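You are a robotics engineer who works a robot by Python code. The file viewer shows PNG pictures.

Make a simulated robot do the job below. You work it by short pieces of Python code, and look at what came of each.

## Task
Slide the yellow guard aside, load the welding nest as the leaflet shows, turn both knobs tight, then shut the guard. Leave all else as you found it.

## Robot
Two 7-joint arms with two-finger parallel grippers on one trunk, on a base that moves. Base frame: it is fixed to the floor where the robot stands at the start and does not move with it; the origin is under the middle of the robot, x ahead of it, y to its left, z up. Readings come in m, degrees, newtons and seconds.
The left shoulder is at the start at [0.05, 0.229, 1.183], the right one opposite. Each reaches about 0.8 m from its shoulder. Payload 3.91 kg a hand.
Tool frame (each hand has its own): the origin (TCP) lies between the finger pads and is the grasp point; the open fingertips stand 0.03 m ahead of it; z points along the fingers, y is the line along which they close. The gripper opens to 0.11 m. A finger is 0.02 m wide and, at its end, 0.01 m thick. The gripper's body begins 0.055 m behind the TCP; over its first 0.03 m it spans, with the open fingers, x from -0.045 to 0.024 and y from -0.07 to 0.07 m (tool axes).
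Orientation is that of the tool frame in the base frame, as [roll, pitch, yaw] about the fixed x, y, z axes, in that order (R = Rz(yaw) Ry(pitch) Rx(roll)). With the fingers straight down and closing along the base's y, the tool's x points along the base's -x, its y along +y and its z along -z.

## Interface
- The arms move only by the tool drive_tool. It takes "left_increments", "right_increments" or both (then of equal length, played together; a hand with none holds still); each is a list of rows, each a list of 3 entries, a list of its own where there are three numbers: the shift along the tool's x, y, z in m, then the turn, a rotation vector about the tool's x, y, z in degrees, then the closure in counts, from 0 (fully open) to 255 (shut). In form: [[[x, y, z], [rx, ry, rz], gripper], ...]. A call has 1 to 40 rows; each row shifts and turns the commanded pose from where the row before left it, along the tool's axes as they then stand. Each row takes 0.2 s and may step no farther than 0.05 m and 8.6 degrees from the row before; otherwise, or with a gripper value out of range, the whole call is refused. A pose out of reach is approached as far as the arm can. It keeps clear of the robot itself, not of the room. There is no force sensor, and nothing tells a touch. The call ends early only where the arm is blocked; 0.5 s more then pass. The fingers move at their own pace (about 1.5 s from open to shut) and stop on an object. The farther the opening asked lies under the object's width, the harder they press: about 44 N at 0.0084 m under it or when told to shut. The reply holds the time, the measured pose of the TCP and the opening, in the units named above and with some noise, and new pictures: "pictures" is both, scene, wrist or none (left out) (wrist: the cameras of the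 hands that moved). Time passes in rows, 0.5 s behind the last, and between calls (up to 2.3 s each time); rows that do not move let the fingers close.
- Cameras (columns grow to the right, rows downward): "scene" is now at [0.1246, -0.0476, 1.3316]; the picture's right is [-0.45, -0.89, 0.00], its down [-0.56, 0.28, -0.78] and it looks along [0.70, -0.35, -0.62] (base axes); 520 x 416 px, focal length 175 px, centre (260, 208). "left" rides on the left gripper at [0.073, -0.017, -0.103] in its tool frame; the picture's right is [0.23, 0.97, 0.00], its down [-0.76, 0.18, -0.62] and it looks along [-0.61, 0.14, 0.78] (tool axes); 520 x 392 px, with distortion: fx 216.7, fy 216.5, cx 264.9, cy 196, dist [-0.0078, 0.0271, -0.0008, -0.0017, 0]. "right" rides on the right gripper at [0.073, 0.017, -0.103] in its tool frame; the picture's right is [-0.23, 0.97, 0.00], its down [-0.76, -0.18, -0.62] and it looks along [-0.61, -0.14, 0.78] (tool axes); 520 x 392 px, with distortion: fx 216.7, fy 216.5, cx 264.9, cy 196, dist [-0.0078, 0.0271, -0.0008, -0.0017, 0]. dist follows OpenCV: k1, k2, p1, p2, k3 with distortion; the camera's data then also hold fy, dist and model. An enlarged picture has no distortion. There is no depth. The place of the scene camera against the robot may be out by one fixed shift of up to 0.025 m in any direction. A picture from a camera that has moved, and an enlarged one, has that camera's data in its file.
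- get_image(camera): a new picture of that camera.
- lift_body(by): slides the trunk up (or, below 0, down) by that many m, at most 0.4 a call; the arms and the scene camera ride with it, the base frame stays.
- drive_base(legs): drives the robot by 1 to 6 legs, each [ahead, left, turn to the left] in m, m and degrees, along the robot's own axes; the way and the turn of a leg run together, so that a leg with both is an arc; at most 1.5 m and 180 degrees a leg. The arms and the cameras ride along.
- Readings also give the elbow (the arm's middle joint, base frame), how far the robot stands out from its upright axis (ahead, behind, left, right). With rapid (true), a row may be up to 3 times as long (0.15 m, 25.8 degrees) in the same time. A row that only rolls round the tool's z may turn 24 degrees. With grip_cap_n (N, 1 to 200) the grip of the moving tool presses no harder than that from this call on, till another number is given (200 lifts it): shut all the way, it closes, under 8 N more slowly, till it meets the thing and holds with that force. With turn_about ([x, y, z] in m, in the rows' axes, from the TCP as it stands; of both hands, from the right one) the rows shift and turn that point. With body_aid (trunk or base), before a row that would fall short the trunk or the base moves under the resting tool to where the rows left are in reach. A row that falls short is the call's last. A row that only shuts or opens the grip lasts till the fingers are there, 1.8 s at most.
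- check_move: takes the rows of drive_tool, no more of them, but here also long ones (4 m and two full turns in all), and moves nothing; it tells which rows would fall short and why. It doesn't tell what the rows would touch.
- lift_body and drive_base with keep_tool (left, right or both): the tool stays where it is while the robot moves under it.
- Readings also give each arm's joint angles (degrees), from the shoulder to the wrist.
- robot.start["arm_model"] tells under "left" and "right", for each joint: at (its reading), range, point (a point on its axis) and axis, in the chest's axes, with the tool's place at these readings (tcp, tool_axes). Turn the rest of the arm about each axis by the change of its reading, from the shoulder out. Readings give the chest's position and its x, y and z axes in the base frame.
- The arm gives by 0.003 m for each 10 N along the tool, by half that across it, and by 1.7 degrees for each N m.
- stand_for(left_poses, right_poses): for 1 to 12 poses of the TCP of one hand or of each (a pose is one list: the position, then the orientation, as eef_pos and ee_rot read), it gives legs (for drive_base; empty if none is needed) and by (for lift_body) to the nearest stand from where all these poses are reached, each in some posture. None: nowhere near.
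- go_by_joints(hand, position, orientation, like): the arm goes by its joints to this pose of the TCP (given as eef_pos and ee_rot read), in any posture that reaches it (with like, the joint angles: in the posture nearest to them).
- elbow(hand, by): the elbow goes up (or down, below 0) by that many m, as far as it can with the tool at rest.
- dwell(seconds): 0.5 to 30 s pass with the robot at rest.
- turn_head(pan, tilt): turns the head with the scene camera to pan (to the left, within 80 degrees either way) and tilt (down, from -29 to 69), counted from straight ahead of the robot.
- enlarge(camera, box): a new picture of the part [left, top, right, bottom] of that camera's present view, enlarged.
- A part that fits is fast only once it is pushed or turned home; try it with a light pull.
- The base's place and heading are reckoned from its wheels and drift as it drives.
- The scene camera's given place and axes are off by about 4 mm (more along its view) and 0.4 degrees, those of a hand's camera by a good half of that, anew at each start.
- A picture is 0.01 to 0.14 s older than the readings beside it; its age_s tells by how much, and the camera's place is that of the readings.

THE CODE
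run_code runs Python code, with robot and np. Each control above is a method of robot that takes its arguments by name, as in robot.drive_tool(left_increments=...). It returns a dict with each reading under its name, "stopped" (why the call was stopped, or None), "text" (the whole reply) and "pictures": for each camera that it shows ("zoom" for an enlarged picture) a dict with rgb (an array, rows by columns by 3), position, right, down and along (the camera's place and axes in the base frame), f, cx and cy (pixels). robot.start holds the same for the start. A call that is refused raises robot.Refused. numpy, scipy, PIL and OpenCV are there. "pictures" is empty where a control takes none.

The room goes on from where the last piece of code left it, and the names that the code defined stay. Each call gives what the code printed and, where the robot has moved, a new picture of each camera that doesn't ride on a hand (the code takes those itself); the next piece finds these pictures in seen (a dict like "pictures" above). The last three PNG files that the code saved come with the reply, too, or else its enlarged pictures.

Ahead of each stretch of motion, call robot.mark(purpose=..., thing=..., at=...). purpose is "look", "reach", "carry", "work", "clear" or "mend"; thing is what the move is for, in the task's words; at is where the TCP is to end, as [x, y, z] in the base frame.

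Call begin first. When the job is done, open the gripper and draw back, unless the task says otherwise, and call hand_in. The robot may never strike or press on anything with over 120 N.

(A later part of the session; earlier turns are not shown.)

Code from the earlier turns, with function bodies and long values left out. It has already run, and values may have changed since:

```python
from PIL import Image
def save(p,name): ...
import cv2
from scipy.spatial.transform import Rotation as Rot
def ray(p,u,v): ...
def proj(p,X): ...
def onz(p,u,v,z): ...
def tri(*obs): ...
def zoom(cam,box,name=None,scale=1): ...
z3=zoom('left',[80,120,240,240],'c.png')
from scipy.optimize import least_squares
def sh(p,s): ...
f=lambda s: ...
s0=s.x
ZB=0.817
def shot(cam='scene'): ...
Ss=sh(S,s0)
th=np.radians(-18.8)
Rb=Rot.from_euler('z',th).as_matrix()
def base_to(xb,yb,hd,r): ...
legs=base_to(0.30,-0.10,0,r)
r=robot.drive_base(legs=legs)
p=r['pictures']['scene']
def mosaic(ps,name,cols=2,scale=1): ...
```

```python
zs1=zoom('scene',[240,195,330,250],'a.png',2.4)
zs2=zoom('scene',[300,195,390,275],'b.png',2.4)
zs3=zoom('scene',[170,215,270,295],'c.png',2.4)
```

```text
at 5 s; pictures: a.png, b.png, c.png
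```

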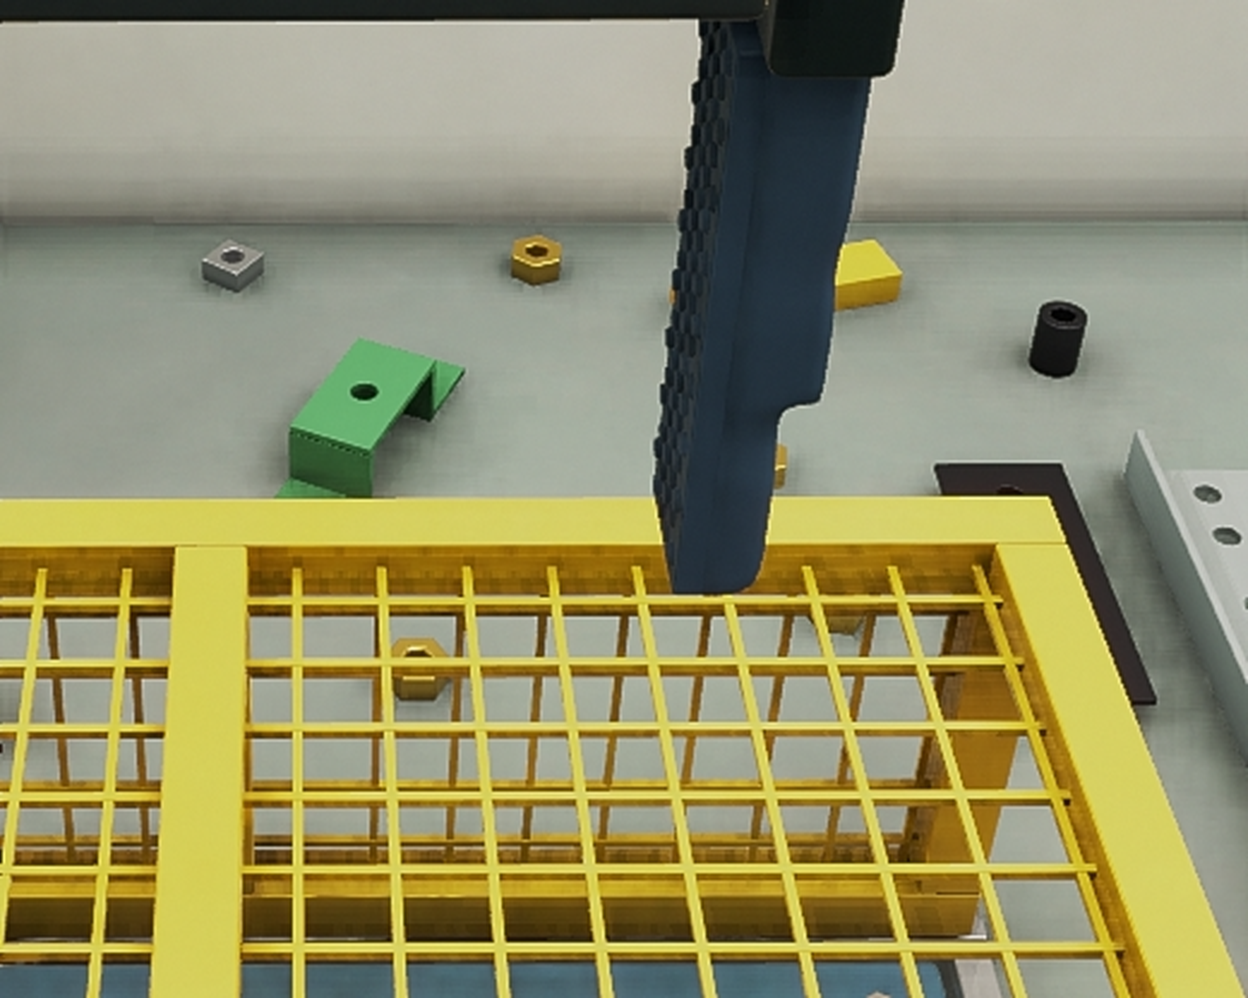

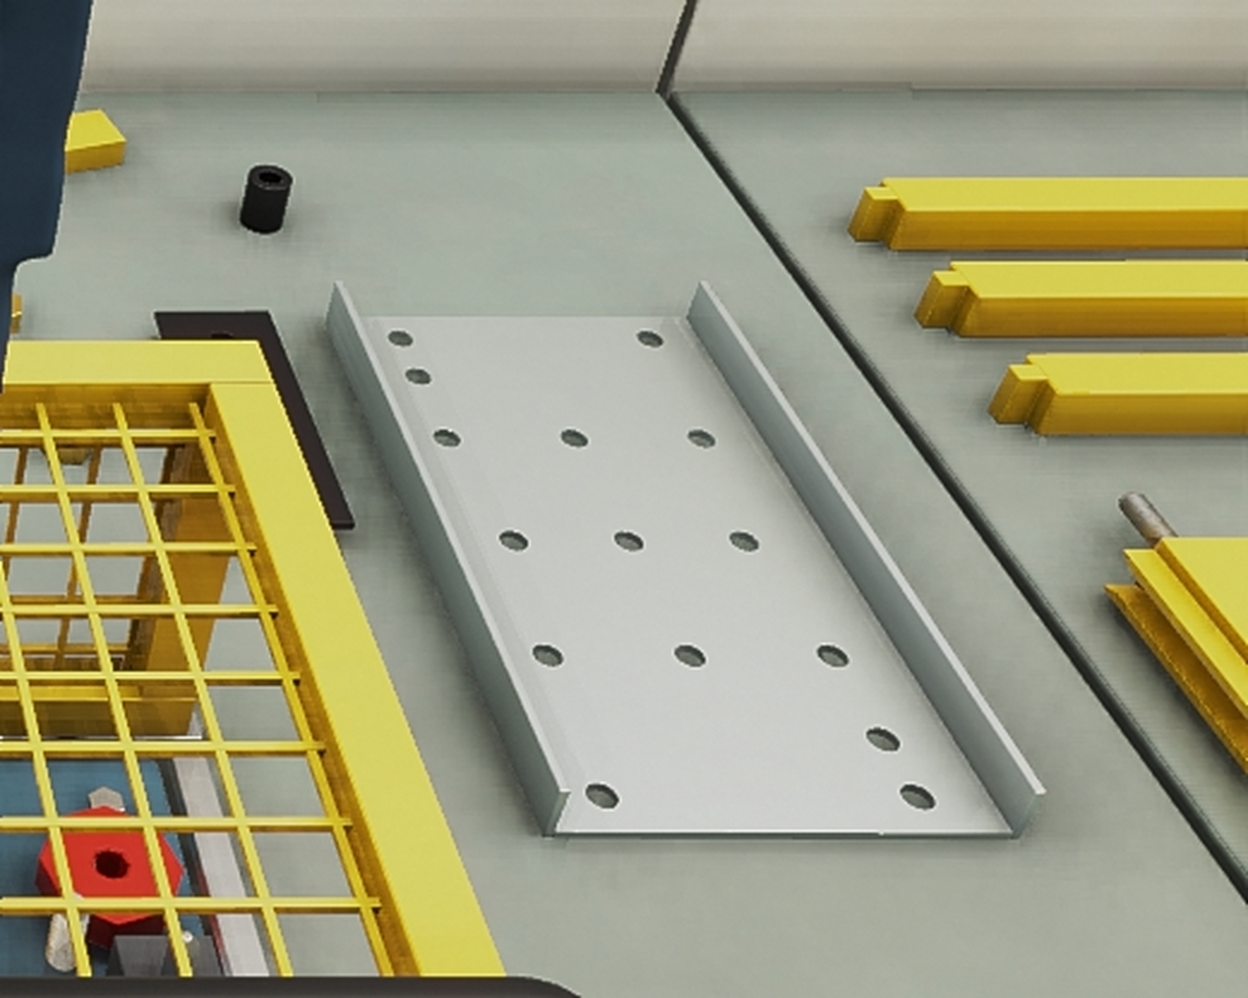

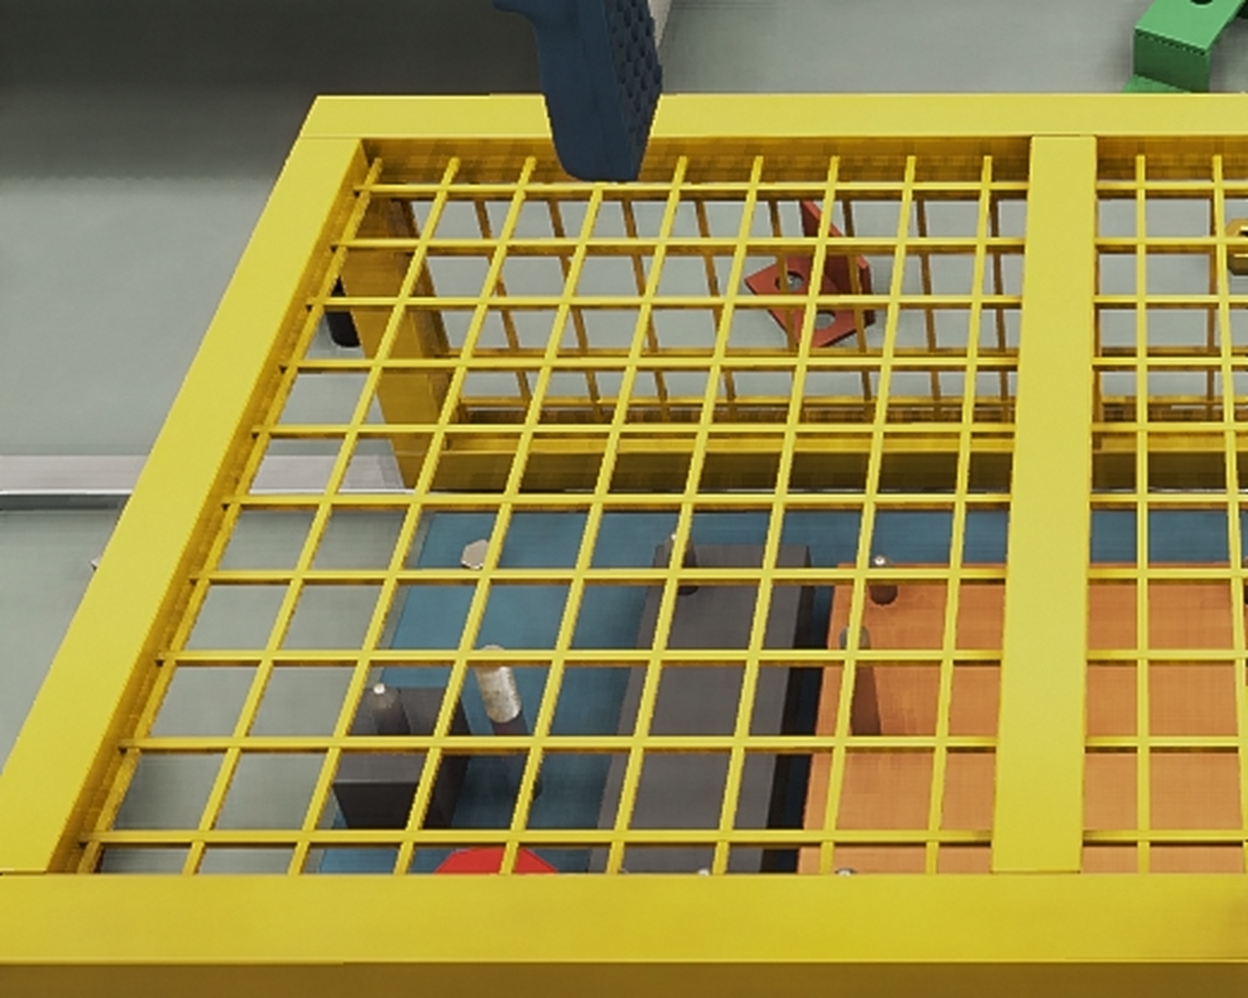

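```python
zl1=zoom('left',[300,80,430,200],'a.png',2)
zl2=zoom('left',[150,160,350,250],'b.png',2)
zr1=zoom('right',[350,30,520,200],'c.png',2)
```

```text
at 5 s; pictures: a.png, b.png, c.png
```

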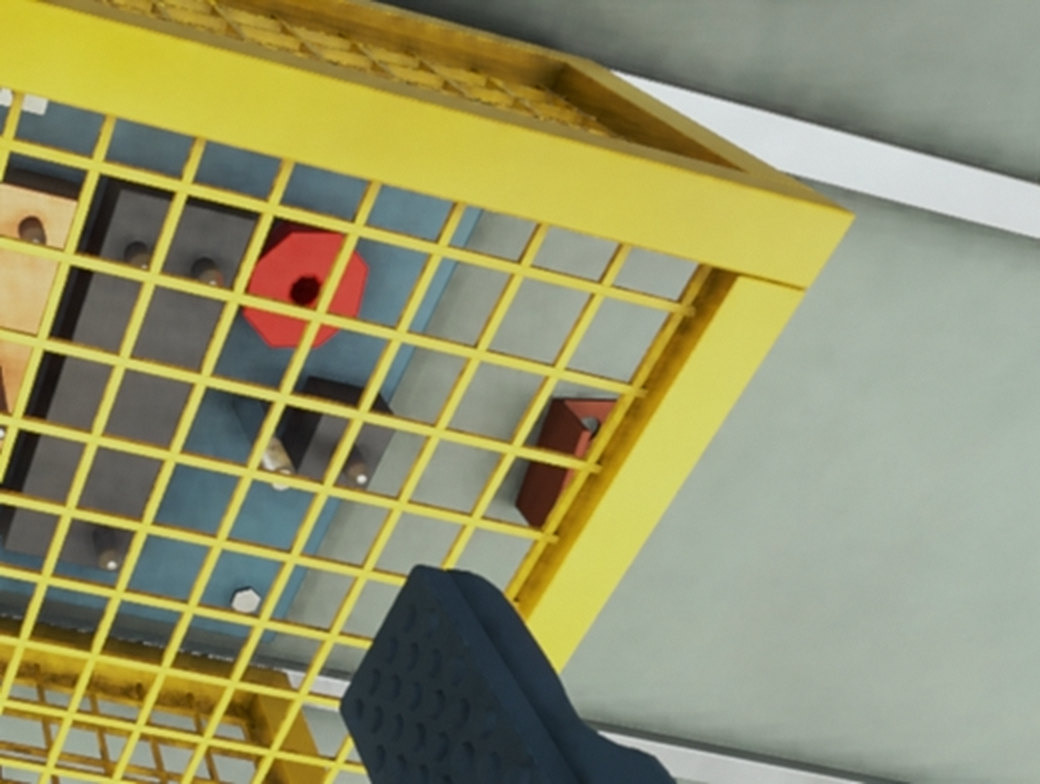

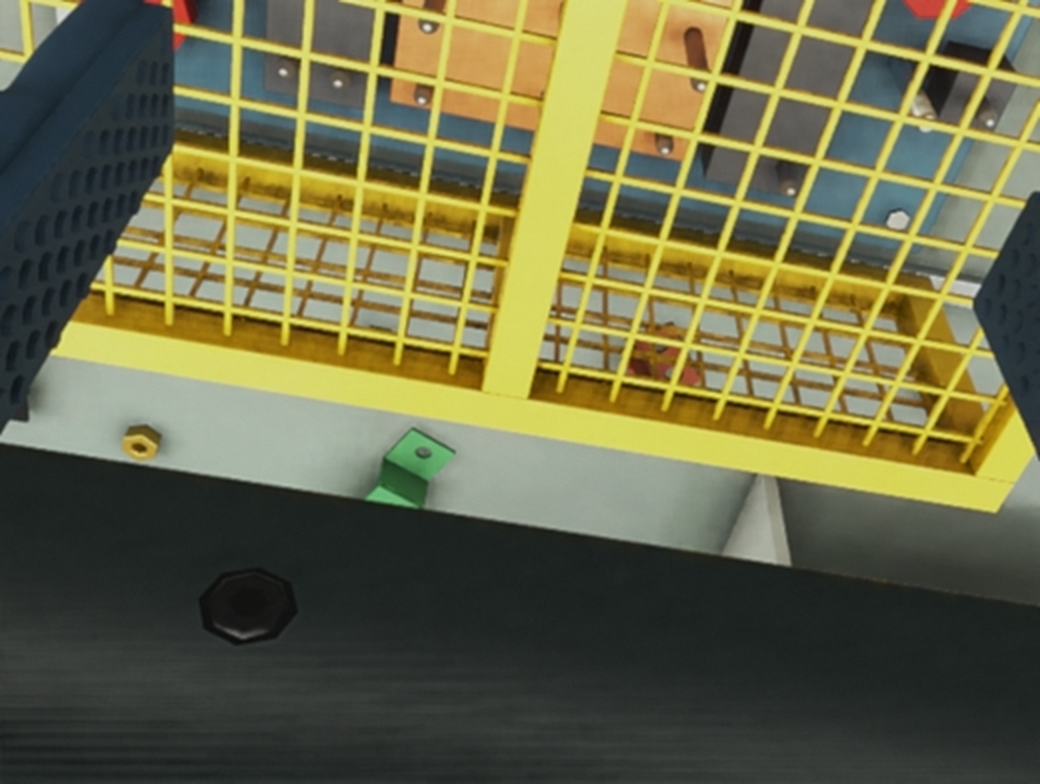

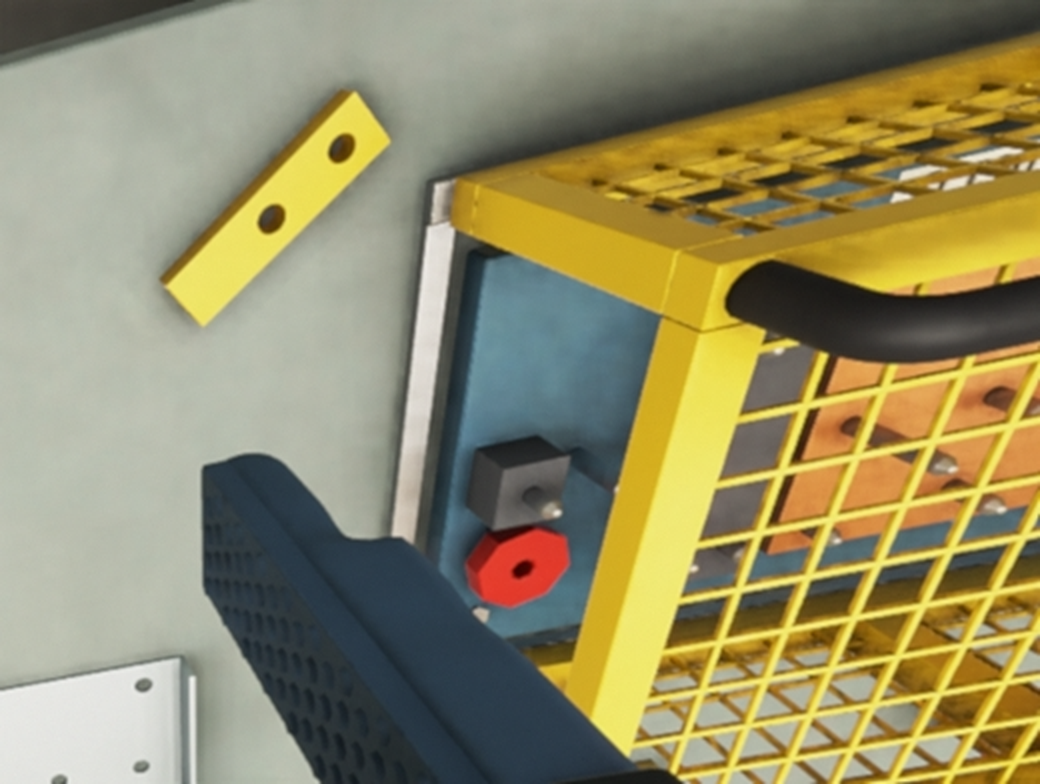

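```python
r=robot.get_image(camera='left'); print(r.keys()); print(r['text'])
for i in range(4):
    q=robot.get_image(camera='left')['pictures']['left']; print(repr(q['position']),q['along'].tolist())
lib='''
import numpy as np, cv2
from PIL import Image, ImageDraw
from scipy.spatial.transform import Rotation as Rot
from scipy.optimize import least_squares
'''
exec(lib)
from PIL import ImageDraw
CAL={'left':np.zeros(6),'right':np.zeros(6),'scene':np.zeros(6),'shift':s0.copy()}
STATE={'r':r}
def cap(cam,box=None):
    if box is None: p=robot.get_image(camera=cam)['pictures'][cam]
    else: p=robot.enlarge(camera=cam,box=[float(b) for b in box])['pictures']['zoom']
    q=dict(p); q['cam']=cam
    q['R0']=Rb.T@np.array([p['right'],p['down'],p['along']]).T
    u,_,vt=np.linalg.svd(q['R0']); q['R0']=u@vt
    q['t0']=Rb.T@np.array(p['position']); q['hd']=STATE['hd']-np.degrees(th); q['stand']=STATE['stand']
    return q
STATE['hd']=-18.75;STATE['stand']=1
def C(q,cal=None):
    cal=cal or CAL; c=cal[q['cam']]
    R=q['R0']@Rot.from_rotvec(c[3:]).as_matrix(); t=q['t0']+q['R0']@c[:3]
    if q['cam']=='scene': t=t+Rot.from_euler('z',q['hd'],degrees=True).apply(cal['shift'])
    o=dict(q); o.update(position=t,right=R[:,0],down=R[:,1],along=R[:,2]); return o
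def P(q,X): return proj(C(q),X)
def Z(q,u,v,z): return onz(C(q),u,v,z)
def T(*obs): return tri(*[(C(q),u,v) for q,u,v in obs])
def zat(cam,X,hw=None,full=None):
    full=full or cap(cam); u,v=P(full,X); H,W=full['rgb'].shape[:2]
    hw=hw or W/12; hh=hw*H/W
    u=np.clip(u,hw,W-hw); v=np.clip(v,hh,H-hh)
    return cap(cam,[u-hw,v-hh,u+hw,v+hh])
def show(q,name,scale=2,pts=None,grid=True,crop=None):
    im=Image.fromarray(q['rgb']); x0=y0=0
    if crop: im=im.crop(crop); x0,y0=crop[:2]
    im=im.resize((int(im.width*scale),int(im.height*scale)),Image.BICUBIC); d=ImageDraw.Draw(im)
    if pts is not None:
        for X in pts:
            u,v=P(q,X); u=(u-x0+.5)*scale;v=(v-y0+.5)*scale
            d.line([u-5,v,u+5,v],fill=(255,0,255));d.line([u,v-5,u,v+5],fill=(255,0,255))
    if name: im.save(name)
    return np.array(im)
AM=robot.start['arm_model']
def fk(hand,q,allp=False):
    m=AM[hand];R=np.eye(3);t=np.zeros(3);pts=[];axs=[]
    for a,p0,ax,qq in zip(m['at'],m['point'],m['axis'],q):
        ax=np.array(ax)/np.linalg.norm(ax);p0=np.array(p0)
        pts.append(R@p0+t);axs.append(R@ax)
        Ri=Rot.from_rotvec(ax*np.radians(qq-a)).as_matrix()
        t=t+R@(p0-Ri@p0);R=R@Ri
    out=(R@np.array(m['tcp'])+t, R@np.array(m['tool_axes']).T)
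    return out+(np.array(pts),np.array(axs)) if allp else out
print(fk('left',[0]*7,True));print(fk('right',[0]*7,True))
```

```text
dict_keys(['stopped', 'text', 'taken', 'pictures'])
taken
array([ 0.5184, -0.2815,  1.2572]) [0.6194, -0.0595, -0.7828]
array([ 0.5184, -0.2815,  1.2572]) [0.6194, -0.0595, -0.7828]
array([ 0.5184, -0.2815,  1.2572]) [0.6194, -0.0595, -0.7828]
array([ 0.5184, -0.2815,  1.2572]) [0.6194, -0.0595, -0.7828]
(array([ 0.0498,  0.2291, -0.8   ]), array([[-1.    ,  0.    , -0.0002],
       [ 0.    ,  1.    ,  0.0001],
       [ 0.0002,  0.0001, -1.    ]]), array([[ 0.05  ,  0.1646,  0.    ],
       [ 0.05  ,  0.229 ,  0.    ],
       [ 0.05  ,  0.229 , -0.093 ],
       [ 0.0699,  0.2291, -0.31  ],
       [ 0.05  ,  0.2291, -0.406 ],
       [ 0.0499,  0.229 , -0.61  ],
       [ 0.0498,  0.229 , -0.665 ]]), array([[ 0.    , -1.    ,  0.    ],
       [ 1.    ,  0.    , -0.    ],
       [ 0.0001, -0.0001,  1.    ],
       [-0.    , -1.    , -0.0001],
       [ 0.0001, -0.0001,  1.    ],
       [-0.    , -1.    , -0.0001],
       [ 0.0002, -0.0001,  1.    ]]))
(array([ 0.05  , -0.2289, -0.8   ]), array([[-1.    , -0.0001, -0.    ],
       [-0.0001,  1.    , -0.0002],
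       [ 0.    , -0.0002, -1.    ]]), array([[ 0.05  , -0.1646,  0.    ],
       [ 0.05  , -0.229 ,  0.    ],
       [ 0.05  , -0.229 , -0.093 ],
       [ 0.07  , -0.229 , -0.31  ],
       [ 0.05  , -0.229 , -0.406 ],
       [ 0.05  , -0.229 , -0.61  ],
       [ 0.05  , -0.229 , -0.665 ]]), array([[ 0.    , -1.    ,  0.    ],
       [-1.    ,  0.    ,  0.0001],
       [-0.0001, -0.    , -1.    ],
       [ 0.0001, -1.    ,  0.0001],
       [-0.0001, -0.0001, -1.    ],
       [ 0.0001, -1.    ,  0.0001],
       [-0.    , -0.0002, -1.    ]]))
at 5 s; pictures: none, as the robot has not moved
```

```python
FS,FL,FR=cap('scene'),cap('left'),cap('right')
g={'nutF':Z(FS,241,332,.825),'strapF':Z(FS,353,321,.827),'hatF':Z(FS,406,300,.845),'trayN':Z(FS,356,253,.819)}
print(g)
V={}
for k in g:
    V[k,'s']=zat('scene',g[k],full=FS)
for k in ('strapF','hatF','trayN'): V[k,'r']=zat('right',g[k],full=FR)
for k in g: V[k,'l']=zat('left',g[k],full=FL)
mosaic([V[k,'s'] for k in g],'a.png',2,1)
mosaic([V[k,'r'] for k in ('strapF','hatF','trayN')],'b.png',2,1)
mosaic([V[k,'l'] for k in g],'c.png',2,1)
```

```text
{'nutF': array([ 0.6119, -0.0381,  0.825 ]), 'strapF': array([ 0.6356, -0.3215,  0.827 ]), 'hatF': array([ 0.6797, -0.4773,  0.845 ]), 'trayN': array([ 0.8603, -0.4312,  0.819 ])}
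at 5 s; pictures: a.png, b.png, c.png
```

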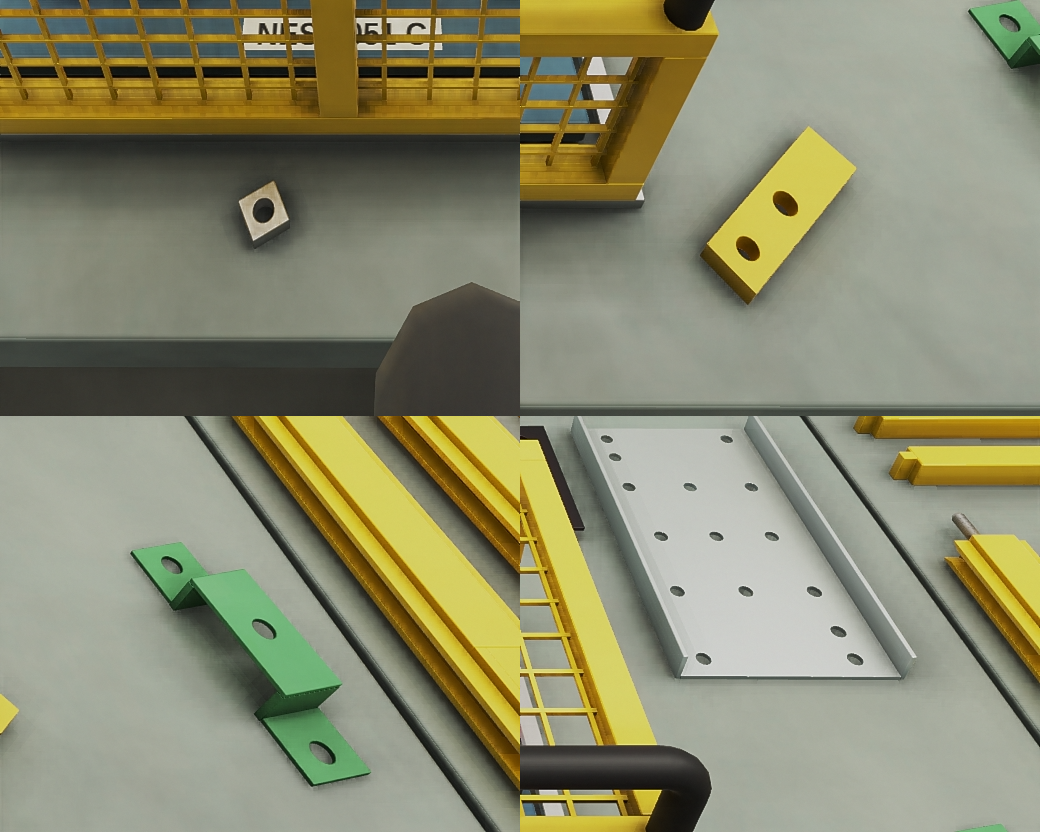

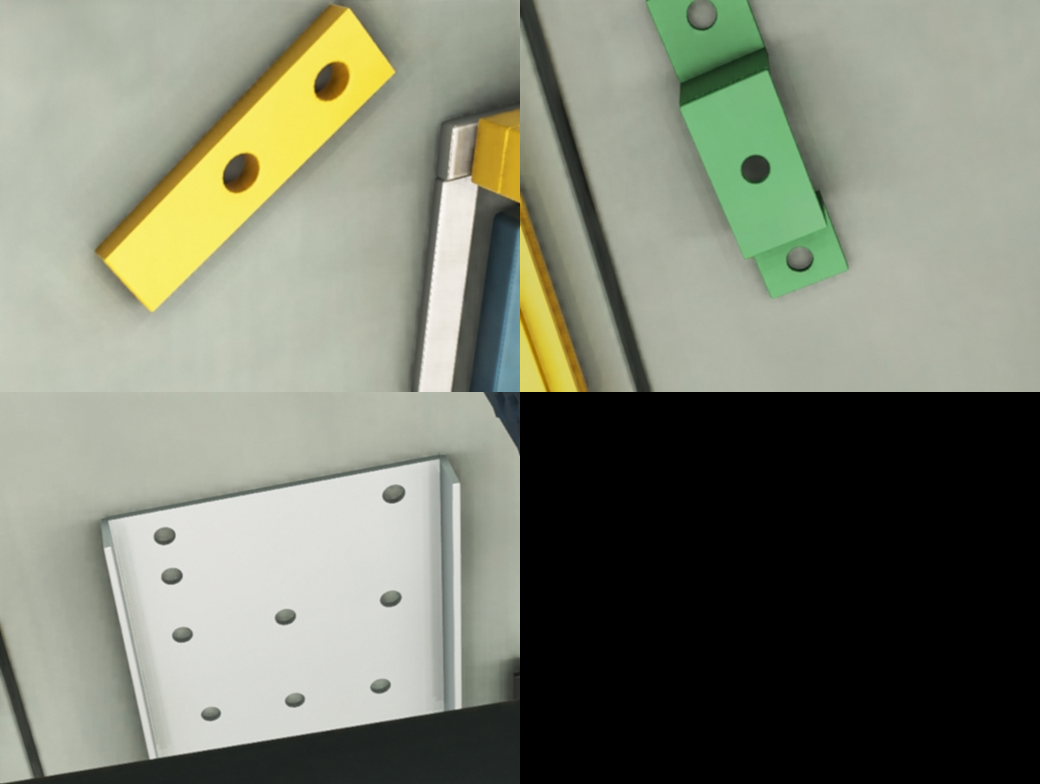

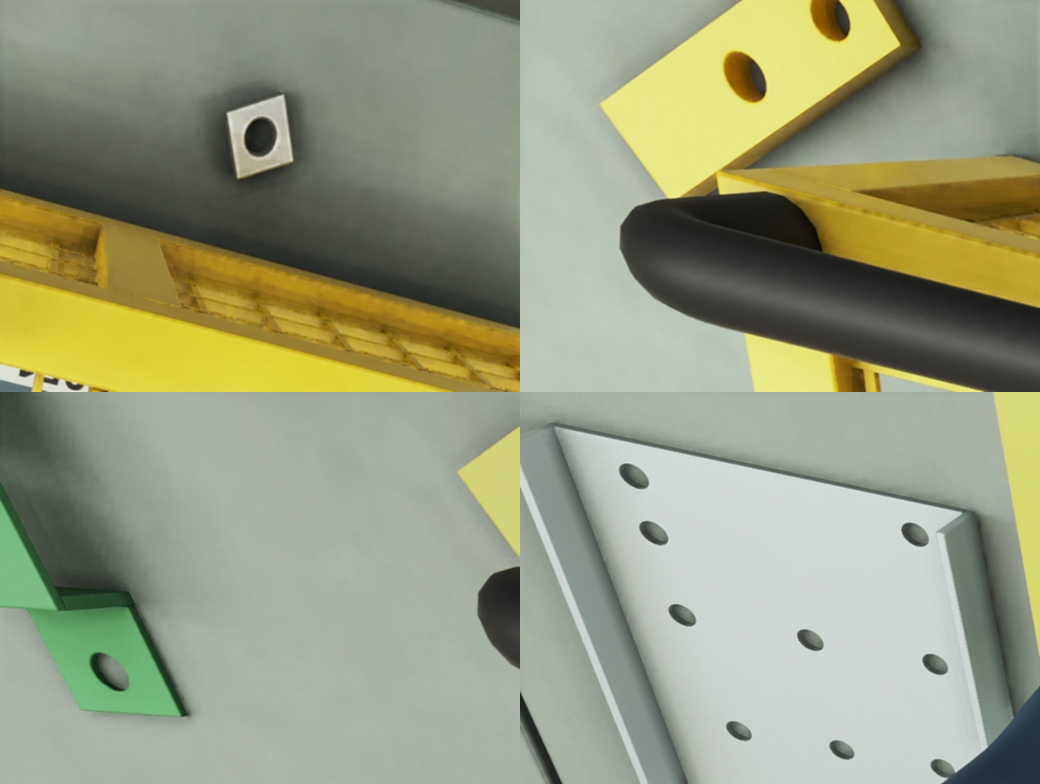

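```python
from scipy import ndimage as ndi
def hole(q,u,v,r,frac=0.4,dbg=False):
    im=q['rgb'].astype(float);H,W=im.shape[:2]
    ang=np.linspace(0,2*np.pi,48,endpoint=False); rr=np.arange(0.25*r,1.75*r,0.25)
    for it in range(2):
        pts=[]
        X=u-.5+np.outer(np.cos(ang),rr);Y=v-.5+np.outer(np.sin(ang),rr)
        S_=np.stack([ndi.map_coordinates(im[...,c],[Y,X],order=1,mode='nearest') for c in range(3)],-1)
        bg=np.median(S_[:,-6:].reshape(-1,3),0)
        D=np.linalg.norm(S_-bg,axis=2)
        for k in range(len(ang)):
            d=D[k]; th_=max(frac*np.percentile(D[:,:len(rr)//3],60),12)
            idx=np.where((d[:-1]>th_)&(d[1:]<=th_))[0]
            if len(idx)==0: continue
            i=idx[-1] if d[-1]<th_ else idx[0]
            seg=d[max(0,i-10):i+1].max()*0.5
            j=i
            while j>0 and d[j]<seg: j-=1
            pts.append((X[k,j]+.5,Y[k,j]+.5))
        pts=np.array(pts,np.float32)
        for _ in range(3):
            (cx,cy),(a,b),an=cv2.fitEllipse(pts)
            c,s=np.cos(np.radians(an)),np.sin(np.radians(an));dx=pts[:,0]-cx;dy=pts[:,1]-cy
            e=np.abs(np.hypot((c*dx+s*dy)/(a/2),(-s*dx+c*dy)/(b/2))-1)*r
            keep=e<max(0.6,2.2*np.median(e)); 
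            if keep.sum()>10: pts=pts[keep]
        u,v=cx,cy
    if dbg: print(round(u,1),round(v,1),round(a,1),round(b,1),len(pts))
    return u,v
OBS=[]
def add(name,q,u,v,r=None,w=1):
    if r:
        u2,v2=hole(q,u,v,r)
        if np.hypot(u2-u,v2-v)>0.25*r+1.5: print('big shift',name,q['cam'],u,v,u2,v2)
        else: u,v=u2,v2
    OBS.append((name,q,u,v,w))
add('nutF',V['nutF','s'],263.5,210,11);add('nutF',V['nutF','l'],260,136,17)
add('sF1',V['strapF','s'],265.5,203.5,12);add('sF2',V['strapF','s'],228,248.5,12)
add('sF1',V['strapF','r'],241,173,19);add('sF2',V['strapF','r'],331.5,81,19)
add('sF1',V['strapF','l'],225,76.5,23)
add('h1',V['hatF','s'],172,149.5,10);add('h2',V['hatF','s'],264.5,213.5,12);add('h3',V['hatF','s'],322,336.5,12)
add('h1',V['hatF','r'],279.5,258.5,13);add('h2',V['hatF','r'],235.5,169,14);add('h3',V['hatF','r'],182,14)
add('h1',V['hatF','l'],109.5,279.5,19)
ts=dict(t1=(183.5,243),t2=(335,243),t3=(318.5,215.5),t4=(157.5,175),t5=(226,175),t6=(294.5,175),t7=(140.5,120.5),t8=(196,120.5),t9=(251.5,120.5))
tr=dict(t1=(394,101.5),t2=(164.5,144),t3=(172,184),t4=(390.5,206.5),t5=(285.5,225),t6=(182.5,242.5),t7=(380.5,294),t8=(295,308),t9=(211,322))
tl=dict(t1=(395,142),t2=(114,84),t3=(134,141),t4=(415,272),t5=(290,248),t6=(162,223),t8=(322,357),t9=(219,339))
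for k,(u,v) in ts.items(): add(k,V['trayN','s'],u,v,7)
for k,(u,v) in tr.items(): add(k,V['trayN','r'],u,v,9.5)
for k,(u,v) in tl.items(): add(k,V['trayN','l'],u,v,13)
PT={}
def BA(verbose=True,extra=None,posesig=(0.0002,0.0004)):
    names=sorted({o[0] for o in OBS}); names=[n for n in names if sum(o[0]==n for o in OBS)>1]
    obs=[o for o in OBS if o[0] in names]
    X0=np.array([PT[n] if n in PT else T(*[(o[1],o[2],o[3]) for o in obs if o[0]==n])[0] for n in names])
    def unpack(x):
        return {'left':x[0:6],'right':x[6:12],'scene':x[12:18],'shift':x[18:21]},x[21:].reshape(-1,3)
    idx=[names.index(o[0]) for o in obs]
    nr=[]
    for o in obs:
        q=dict(o[1]);q.update(position=np.zeros(3),right=np.eye(3)[0],down=np.eye(3)[1],along=np.eye(3)[2]); nr.append(ray(q,o[2],o[3])[1])
    nr=np.array(nr);R0=np.array([o[1]['R0'] for o in obs]);t0=np.array([o[1]['t0'] for o in obs])
    ci=np.array([['left','right','scene'].index(o[1]['cam']) for o in obs]);W=np.array([o[4] for o in obs],float)
    Rh=Rot.from_euler('z',[[o[1]['hd']] for o in obs],degrees=True).as_matrix()
    def f(x,raw=False):
        cal,X=unpack(x);c=x[:18].reshape(3,6)
        R=R0@Rot.from_rotvec(c[:,3:]).as_matrix()[ci];t=t0+np.einsum('nij,nj->ni',R0,c[ci,:3])+(ci==2)[:,None]*(Rh@x[18:21])
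        d=np.einsum('nij,nj->ni',R,nr);e=X[idx]-t;dist=(e*d).sum(1);e=e-d*dist[:,None]
        if raw: return e
        res=[(e*(W/(0.0002+0.0005*dist))[:,None]).ravel()]
        res+=[x[0:3]/.0025,x[3:6]/.0045,x[6:9]/.0025,x[9:12]/.0045,x[12:15]/.004,x[15:18]/.007,x[18:21]/.02]
        if extra: res.append(extra(dict(zip(names,X)),cal))
        return np.concatenate(res)
    x0=np.concatenate([CAL['left'],CAL['right'],CAL['scene'],CAL['shift'],X0.ravel()])
    s=least_squares(f,x0,x_scale=0.001,loss='soft_l1',f_scale=2)
    cal,X=unpack(s.x);CAL.update(cal);PT.update(dict(zip(names,X)))
    e=np.linalg.norm(f(s.x,True),axis=1)
    if verbose:
        for k in CAL: print(k,CAL[k]*1000)
        print('rms mm',np.sqrt((e**2).mean())*1000,'worst',[(obs[i][0],obs[i][1]['cam'],round(e[i]*1000,2)) for i in np.argsort(-e)[:5]])
    return s
def ex1(X,cal):
    z=np.array([X['t%d'%i][2] for i in range(1,10)]+[X['h1'][2],X['h3'][2]])
    return np.concatenate([(z-z.mean())/.0003,[(X['sF1'][2]-X['sF2'][2])/.0002]])
s=BA(extra=ex1)
for k,v in PT.items(): print(k,v)
```

```text
left [-0.3671 -0.1947  1.3867  1.0292 -0.557   2.9061]
right [-0.0677  0.3712 -1.504   1.608   0.1249 -1.249 ]
scene [-0.3305  0.6059 -0.0017  3.2094 -8.1738  0.4679]
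shift [ -9.1259   8.4389 -12.8148]
rms mm 0.19593082532298342 worst [('h1', 'right', np.float64(0.77)), ('h1', 'left', np.float64(0.54)), ('h1', 'scene', np.float64(0.4)), ('sF1', 'left', np.float64(0.36)), ('sF1', 'right', np.float64(0.21))]
h1 [ 0.7116 -0.476   0.8198]
h2 [ 0.6704 -0.483   0.8414]
h3 [ 0.6287 -0.4901  0.8199]
nutF [ 0.5996 -0.0422  0.8264]
sF1 [ 0.6271 -0.3268  0.8281]
sF2 [ 0.6104 -0.3043  0.8281]
t1 [ 0.8253 -0.3767  0.8199]
t2 [ 0.8251 -0.4643  0.8199]
t3 [ 0.8452 -0.4643  0.8199]
t4 [ 0.8767 -0.3798  0.8199]
t5 [ 0.8766 -0.4221  0.8199]
t6 [ 0.8765 -0.4644  0.8199]
t7 [ 0.924  -0.3859  0.8199]
t8 [ 0.924  -0.4222  0.8199]
t9 [ 0.9239 -0.4585  0.8199]
at 5 s; pictures: none, as the robot has not moved
```

```python
ZB=0.818
zs1=cap('scene',[240,195,330,250]);zs2=cap('scene',[300,195,390,275]);zs3=cap('scene',[170,215,270,295])
k=2.4
def Zs(q,u,v,z,k=2.4): return Z(q,u/k,v/k,z)
print('tray near corners bottom',Zs(zs2,546,836,ZB),Zs(zs2,1017,838,ZB))
print('tray far edge',Zs(zs2,500,317,ZB+.002))
for z in (0.834,0.836,0.838,0.84): print(z,Zs(zs2,559,791,z),Zs(zs2,570,791,z),Zs(zs2,1033,791,z),Zs(zs2,1045,791,z),Zs(zs2,336,282,z),Zs(zs2,708,282,z))
print('strip',Zs(zs2,155,313,ZB+.003),Zs(zs2,269,311,ZB+.003),Zs(zs2,355,524,ZB+.003))
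print('sleeve1',Zs(zs2,270,177,ZB+.0215))
print('nutB',Zs(zs1,233,257,ZB+.008),'brass1',Zs(zs1,537,250,ZB+.009),'brass3',Zs(zs1,419,657,ZB+.009),'brass4',Zs(zs1,835,600,ZB+.009),'brass2',Zs(zs1,762,455,ZB+.009))
print('hatB',Zs(zs1,364,391,0.8414),'strapB',Zs(zs1,901,272,.828),Zs(zs1,877,240,.828))
print('wall',Zs(zs1,600,222,ZB))
print('angleB',Zs(zs3,810,305,ZB+.002),'sleeve2',Zs(zs3,345,335,ZB))
print('stand',Z(FS,221,226,ZB),Z(FS,124,229,ZB))
a=cap('scene',[262,255,352,327]);b=cap('left',[70,10,260,130]);c=cap('right',[420,50,520,130])
show(a,'a.png');show(b,'b.png');show(c,'c.png')
```

```text
tray near corners bottom [ 0.8133 -0.3572  0.818 ] [ 0.8131 -0.4864  0.818 ]
tray far edge [ 1.0344 -0.4191  0.82  ]
0.834 [ 0.8159 -0.3575  0.834 ] [ 0.8159 -0.3605  0.834 ] [ 0.8163 -0.4863  0.834 ] [ 0.8163 -0.4896  0.834 ] [ 1.037  -0.3585  0.834 ] [ 1.037 -0.49   0.834]
0.836 [ 0.8143 -0.3564  0.836 ] [ 0.8144 -0.3594  0.836 ] [ 0.8147 -0.4847  0.836 ] [ 0.8148 -0.488   0.836 ] [ 1.0345 -0.3574  0.836 ] [ 1.0346 -0.4884  0.836 ]
0.838 [ 0.8128 -0.3553  0.838 ] [ 0.8128 -0.3583  0.838 ] [ 0.8132 -0.4831  0.838 ] [ 0.8132 -0.4863  0.838 ] [ 1.032  -0.3563  0.838 ] [ 1.0321 -0.4868  0.838 ]
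0.84 [ 0.8112 -0.3543  0.84  ] [ 0.8112 -0.3572  0.84  ] [ 0.8116 -0.4815  0.84  ] [ 0.8116 -0.4847  0.84  ] [ 1.0295 -0.3552  0.84  ] [ 1.0296 -0.4851  0.84  ]
strip [ 1.0354 -0.296   0.821 ] [ 1.0365 -0.3371  0.821 ] [ 0.9303 -0.3374  0.821 ]
sleeve1 [ 1.0927 -0.3483  0.8395]
nutB [ 1.1462 -0.0673  0.826 ] brass1 [ 1.1491 -0.1765  0.827 ] brass3 [ 0.9412 -0.1258  0.827 ] brass4 [ 0.9656 -0.2506  0.827 ] brass2 [ 1.0334 -0.2394  0.827 ]
hatB [ 1.0482 -0.112   0.8414] strapB [ 1.1339 -0.3039  0.828 ] [ 1.1539 -0.2993  0.828 ]
wall [ 1.1805 -0.203   0.818 ]
angleB [0.9171 0.014  0.82  ] sleeve2 [0.9059 0.1585 0.818 ]
stand [0.9986 0.0846 0.818 ] [0.979 0.495 0.818]
at 5 s; pictures: a.png, b.png, c.png
```

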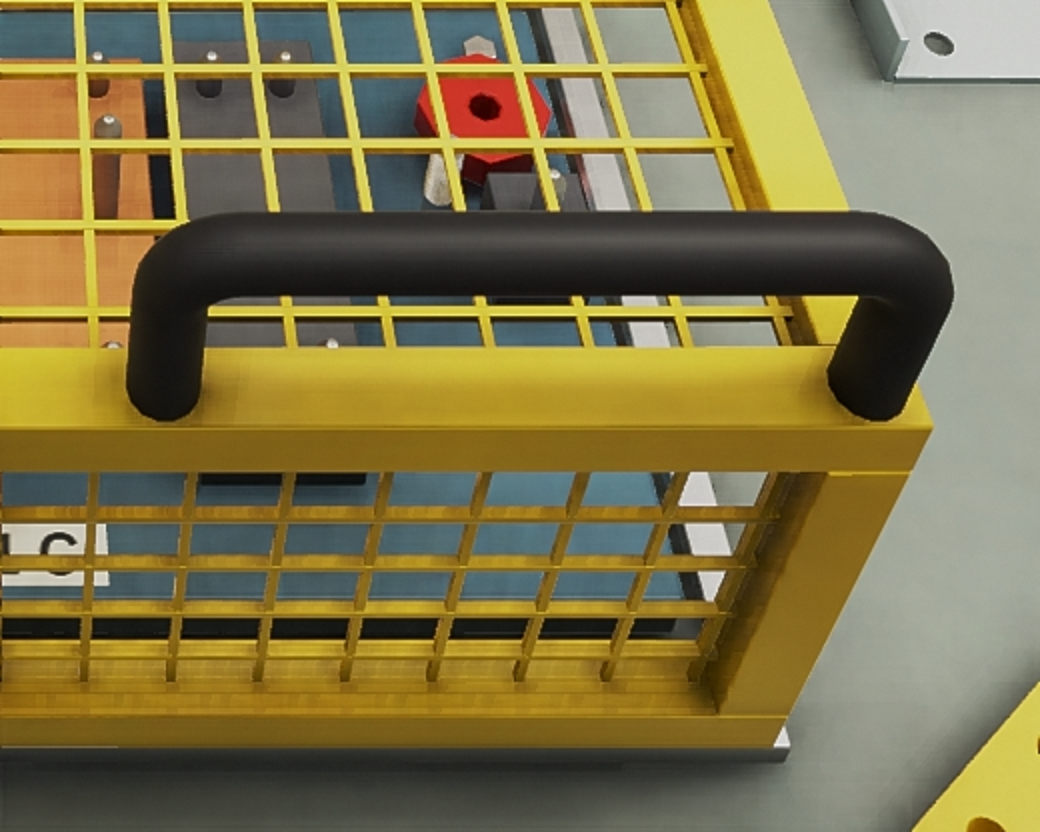

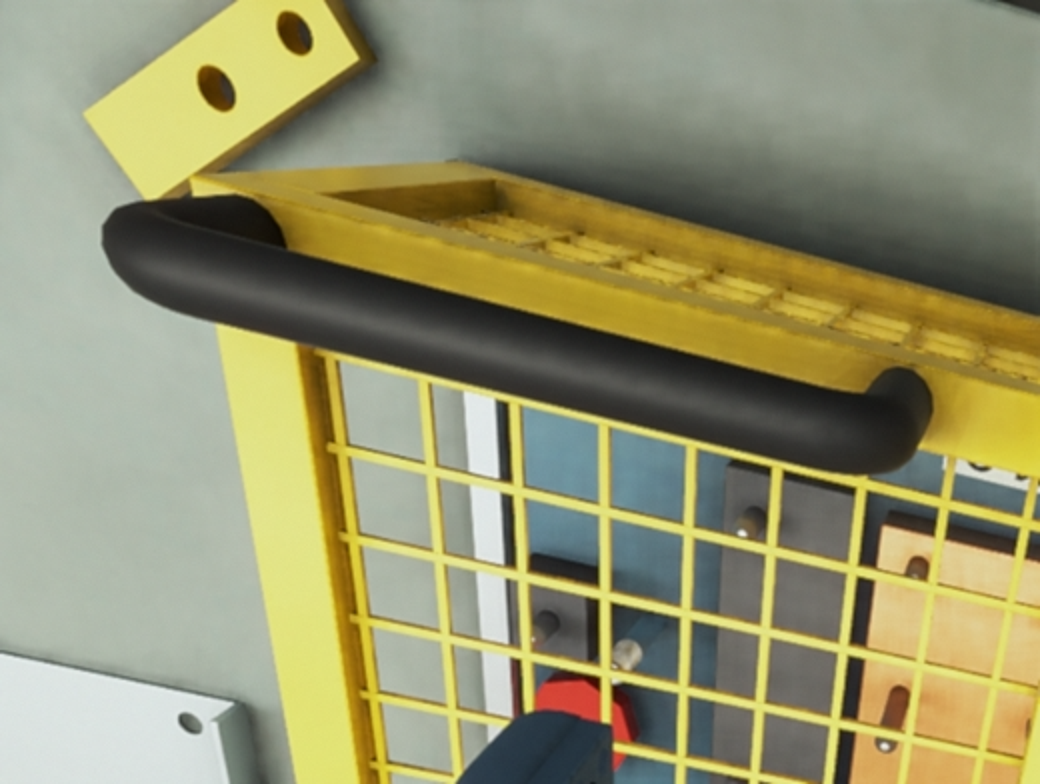

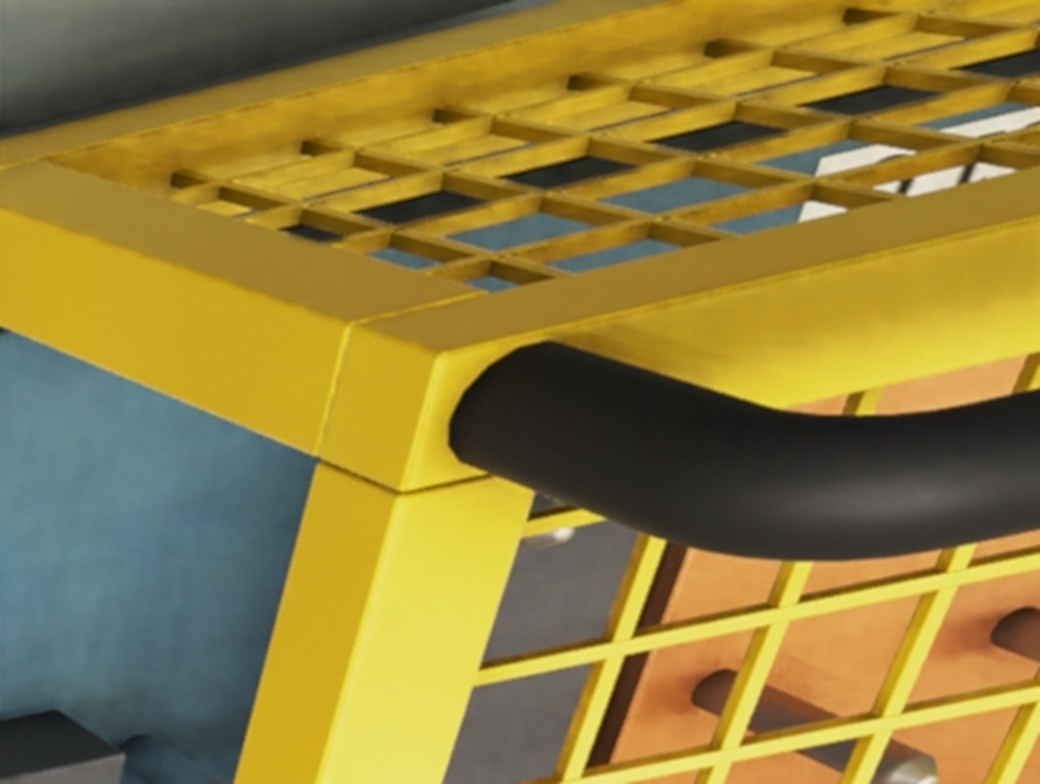

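```python
print('corner',T((a,932/2,429/2),(b,192/2,177/2),(c,440/2,353/2)))
Xc=T((a,932/2,429/2),(b,192/2,177/2),(c,440/2,353/2))[0]
print('feet',Z(a,165/2,385/2,Xc[2]),Z(a,868/2,385/2,Xc[2]))
for z in (0.99,0.995,1.0,1.005): print(z,Z(a,540/2,254/2,z),Z(b,520/2,352/2,z),Z(c,900/2,485/2,z))
print('guard corners',[Z(FS,u/2.5,v/2.5,Xc[2]) for u,v in [(410,730),(485,556),(793,556)]])
# parts in the track, from the first picture (robot at start)
def conv(p,cam,hd):
    q=dict(p);q['cam']=cam;R=Rb.T@np.array([p['right'],p['down'],p['along']]).T;u,_,vt=np.linalg.svd(R);q['R0']=u@vt;q['t0']=Rb.T@np.array(p['position']);q['hd']=hd-np.degrees(th);return q
p1=conv(seen['scene'],'scene',-18.75)
zl1=cap('left',[330,110,410,180]);show(zl1,'a.png')
zs3=cap('scene',[165,240,215,290]);show(zs3,'b.png')
```

```text
corner (array([ 0.6287, -0.264 ,  0.9595]), [0.0006, 0.0004, 0.0003])
feet [ 0.637  -0.123   0.9595] [ 0.6375 -0.2547  0.9595]
0.99 [ 0.6448 -0.1902  0.99  ] [ 0.6382 -0.1924  0.99  ] [ 0.6419 -0.2347  0.99  ]
0.995 [ 0.6416 -0.1887  0.995 ] [ 0.6371 -0.1907  0.995 ] [ 0.6394 -0.2395  0.995 ]
1.0 [ 0.6384 -0.1872  1.    ] [ 0.6361 -0.1889  1.    ] [ 0.6369 -0.2443  1.    ]
1.005 [ 0.6352 -0.1857  1.005 ] [ 0.635  -0.1872  1.005 ] [ 0.6345 -0.2491  1.005 ]
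guard corners [array([0.6277, 0.1177, 0.9595]), array([0.8565, 0.1252, 0.9595]), array([ 0.8569, -0.2681,  0.9595])]
at 5 s; pictures: a.png, b.png
```

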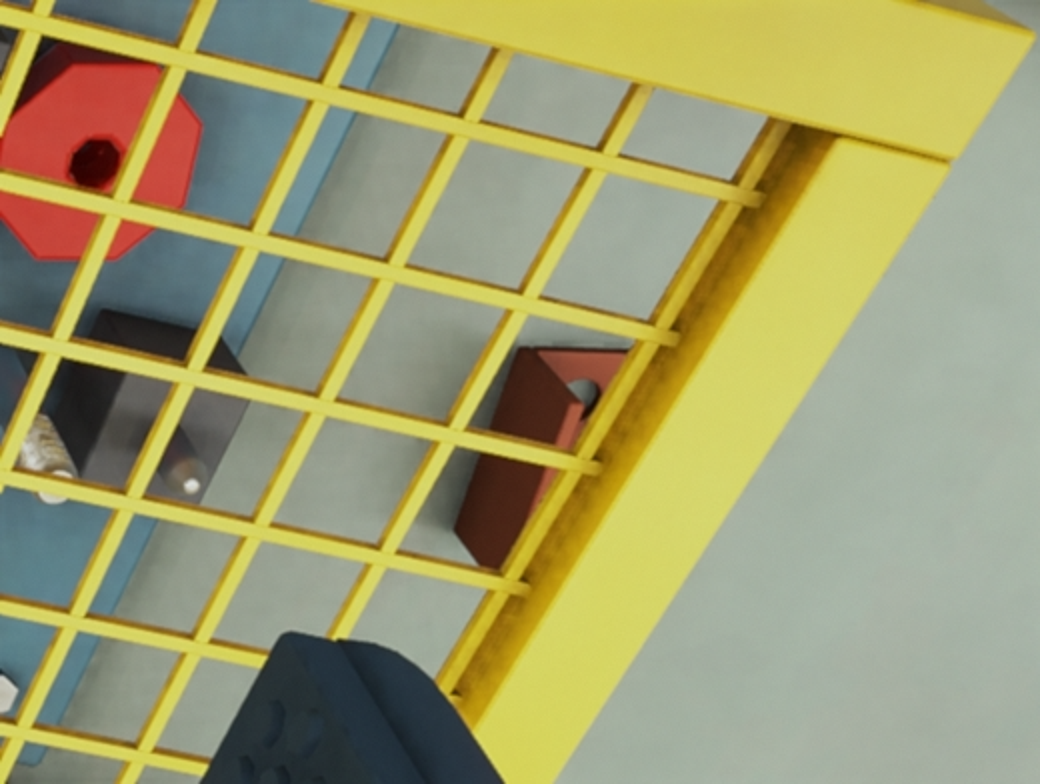

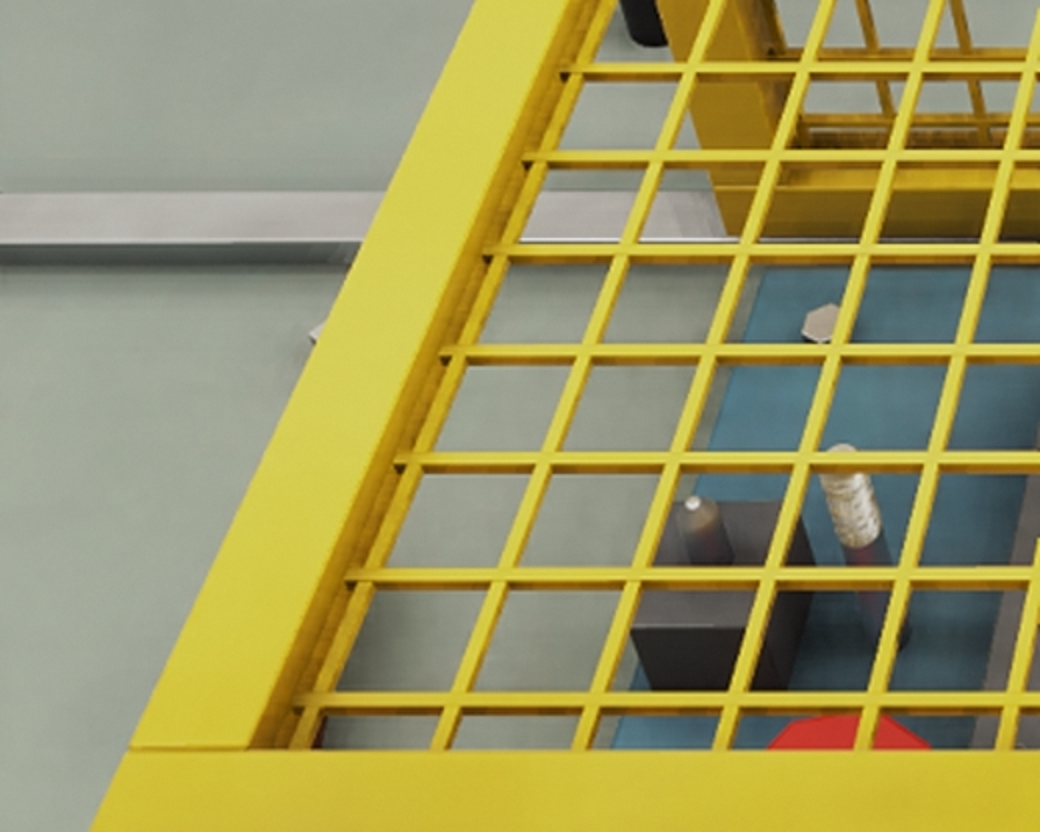

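```python
print(Z(zl1,519/2,348/2,ZB),Z(zl1,456/2,528/2,ZB),Z(zl1,625/2,350/2,ZB+.002),'hole',Z(zl1,581/2,398/2,ZB+.002))
for z in (.838,.84,.842,.845): print(z,Z(zl1,568/2,399/2,z))
print('nut corner',Z(zs3,308/2,335/2,ZB+.008))
print('rail',Z(zs3,50,192/2,.824),Z(zs3,50,243/2,.824),Z(zs3,50,262/2,ZB))
zz=conv(robot.start['pictures']['scene'],'scene',0)
print('knobL',T((zl1,95/2,162/2),(conv(z3,'left',0),262,276)))
print('heel pin',T((zl1,191/2,485/2),(zs3,692/2,503/2)),'bolt',Z(zs3,822/2,324/2,.834))
```

```text
[0.7225 0.1659 0.818 ] [0.7605 0.1737 0.818 ] [0.7177 0.1847 0.82  ] hole [0.7285 0.1818 0.82  ]
0.838 [0.7232 0.168  0.838 ]
0.84 [0.7225 0.1667 0.84  ]
0.842 [0.7219 0.1654 0.842 ]
0.845 [0.7208 0.1635 0.845 ]
nut corner [0.8131 0.1997 0.826 ]
rail [0.8524 0.2614 0.824 ] [0.8384 0.2551 0.824 ] [0.8382 0.257  0.818 ]
knobL (array([0.6991, 0.06  , 0.8474]), [0.0002, 0.0002])
heel pin (array([0.7407, 0.0896, 0.8736]), [0.0001, 0.0001]) bolt [0.81   0.0907 0.834 ]
at 5 s; pictures: none, as the robot has not moved
```

```python
def toolpose(r,hand):
    t=Rb.T@np.array(r[hand+'_eef_pos']);R=Rb.T@Rot.from_euler('xyz',r[hand+'_ee_rot'],degrees=True).as_matrix();return t,R
CT={'left':np.array([0.073,-0.017,-0.103]),'right':np.array([0.073,0.017,-0.103])}
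RD={'left_eef_pos':[0.5911,-0.2873,1.155],'left_ee_rot':[-179.9,-0.1,161.3],'right_eef_pos':[0.4096,-0.646,1.1242],'right_ee_rot':[179.9,-0.1,161.2]}
tl_,Rl_=toolpose(RD,'left');print(tl_,Rl_)
def ontool(q,u,v,t,R,axis,val):
    o,d=ray(C(q),u,v);o=R.T@(o-t);d=R.T@d;return o+d*(val-o[axis])/d[axis]
a=cap('scene',[180,90,330,235]);show(a,'a.png',2.4)
st=conv(robot.start['pictures']['scene'],'scene',0)
t_,R_=toolpose(robot.start,'right')
print(R_.T@(C(st)['position']-t_))
show(st,'b.png',7,crop=(330,30,500,220))
```

```text
[ 0.6522 -0.0815  1.155 ] [[-1.     -0.0017 -0.0017]
 [-0.0017  1.     -0.0017]
 [ 0.0017 -0.0017 -1.    ]]
[ 0.1803  0.3419 -0.1929]
at 5 s; pictures: a.png, b.png
```

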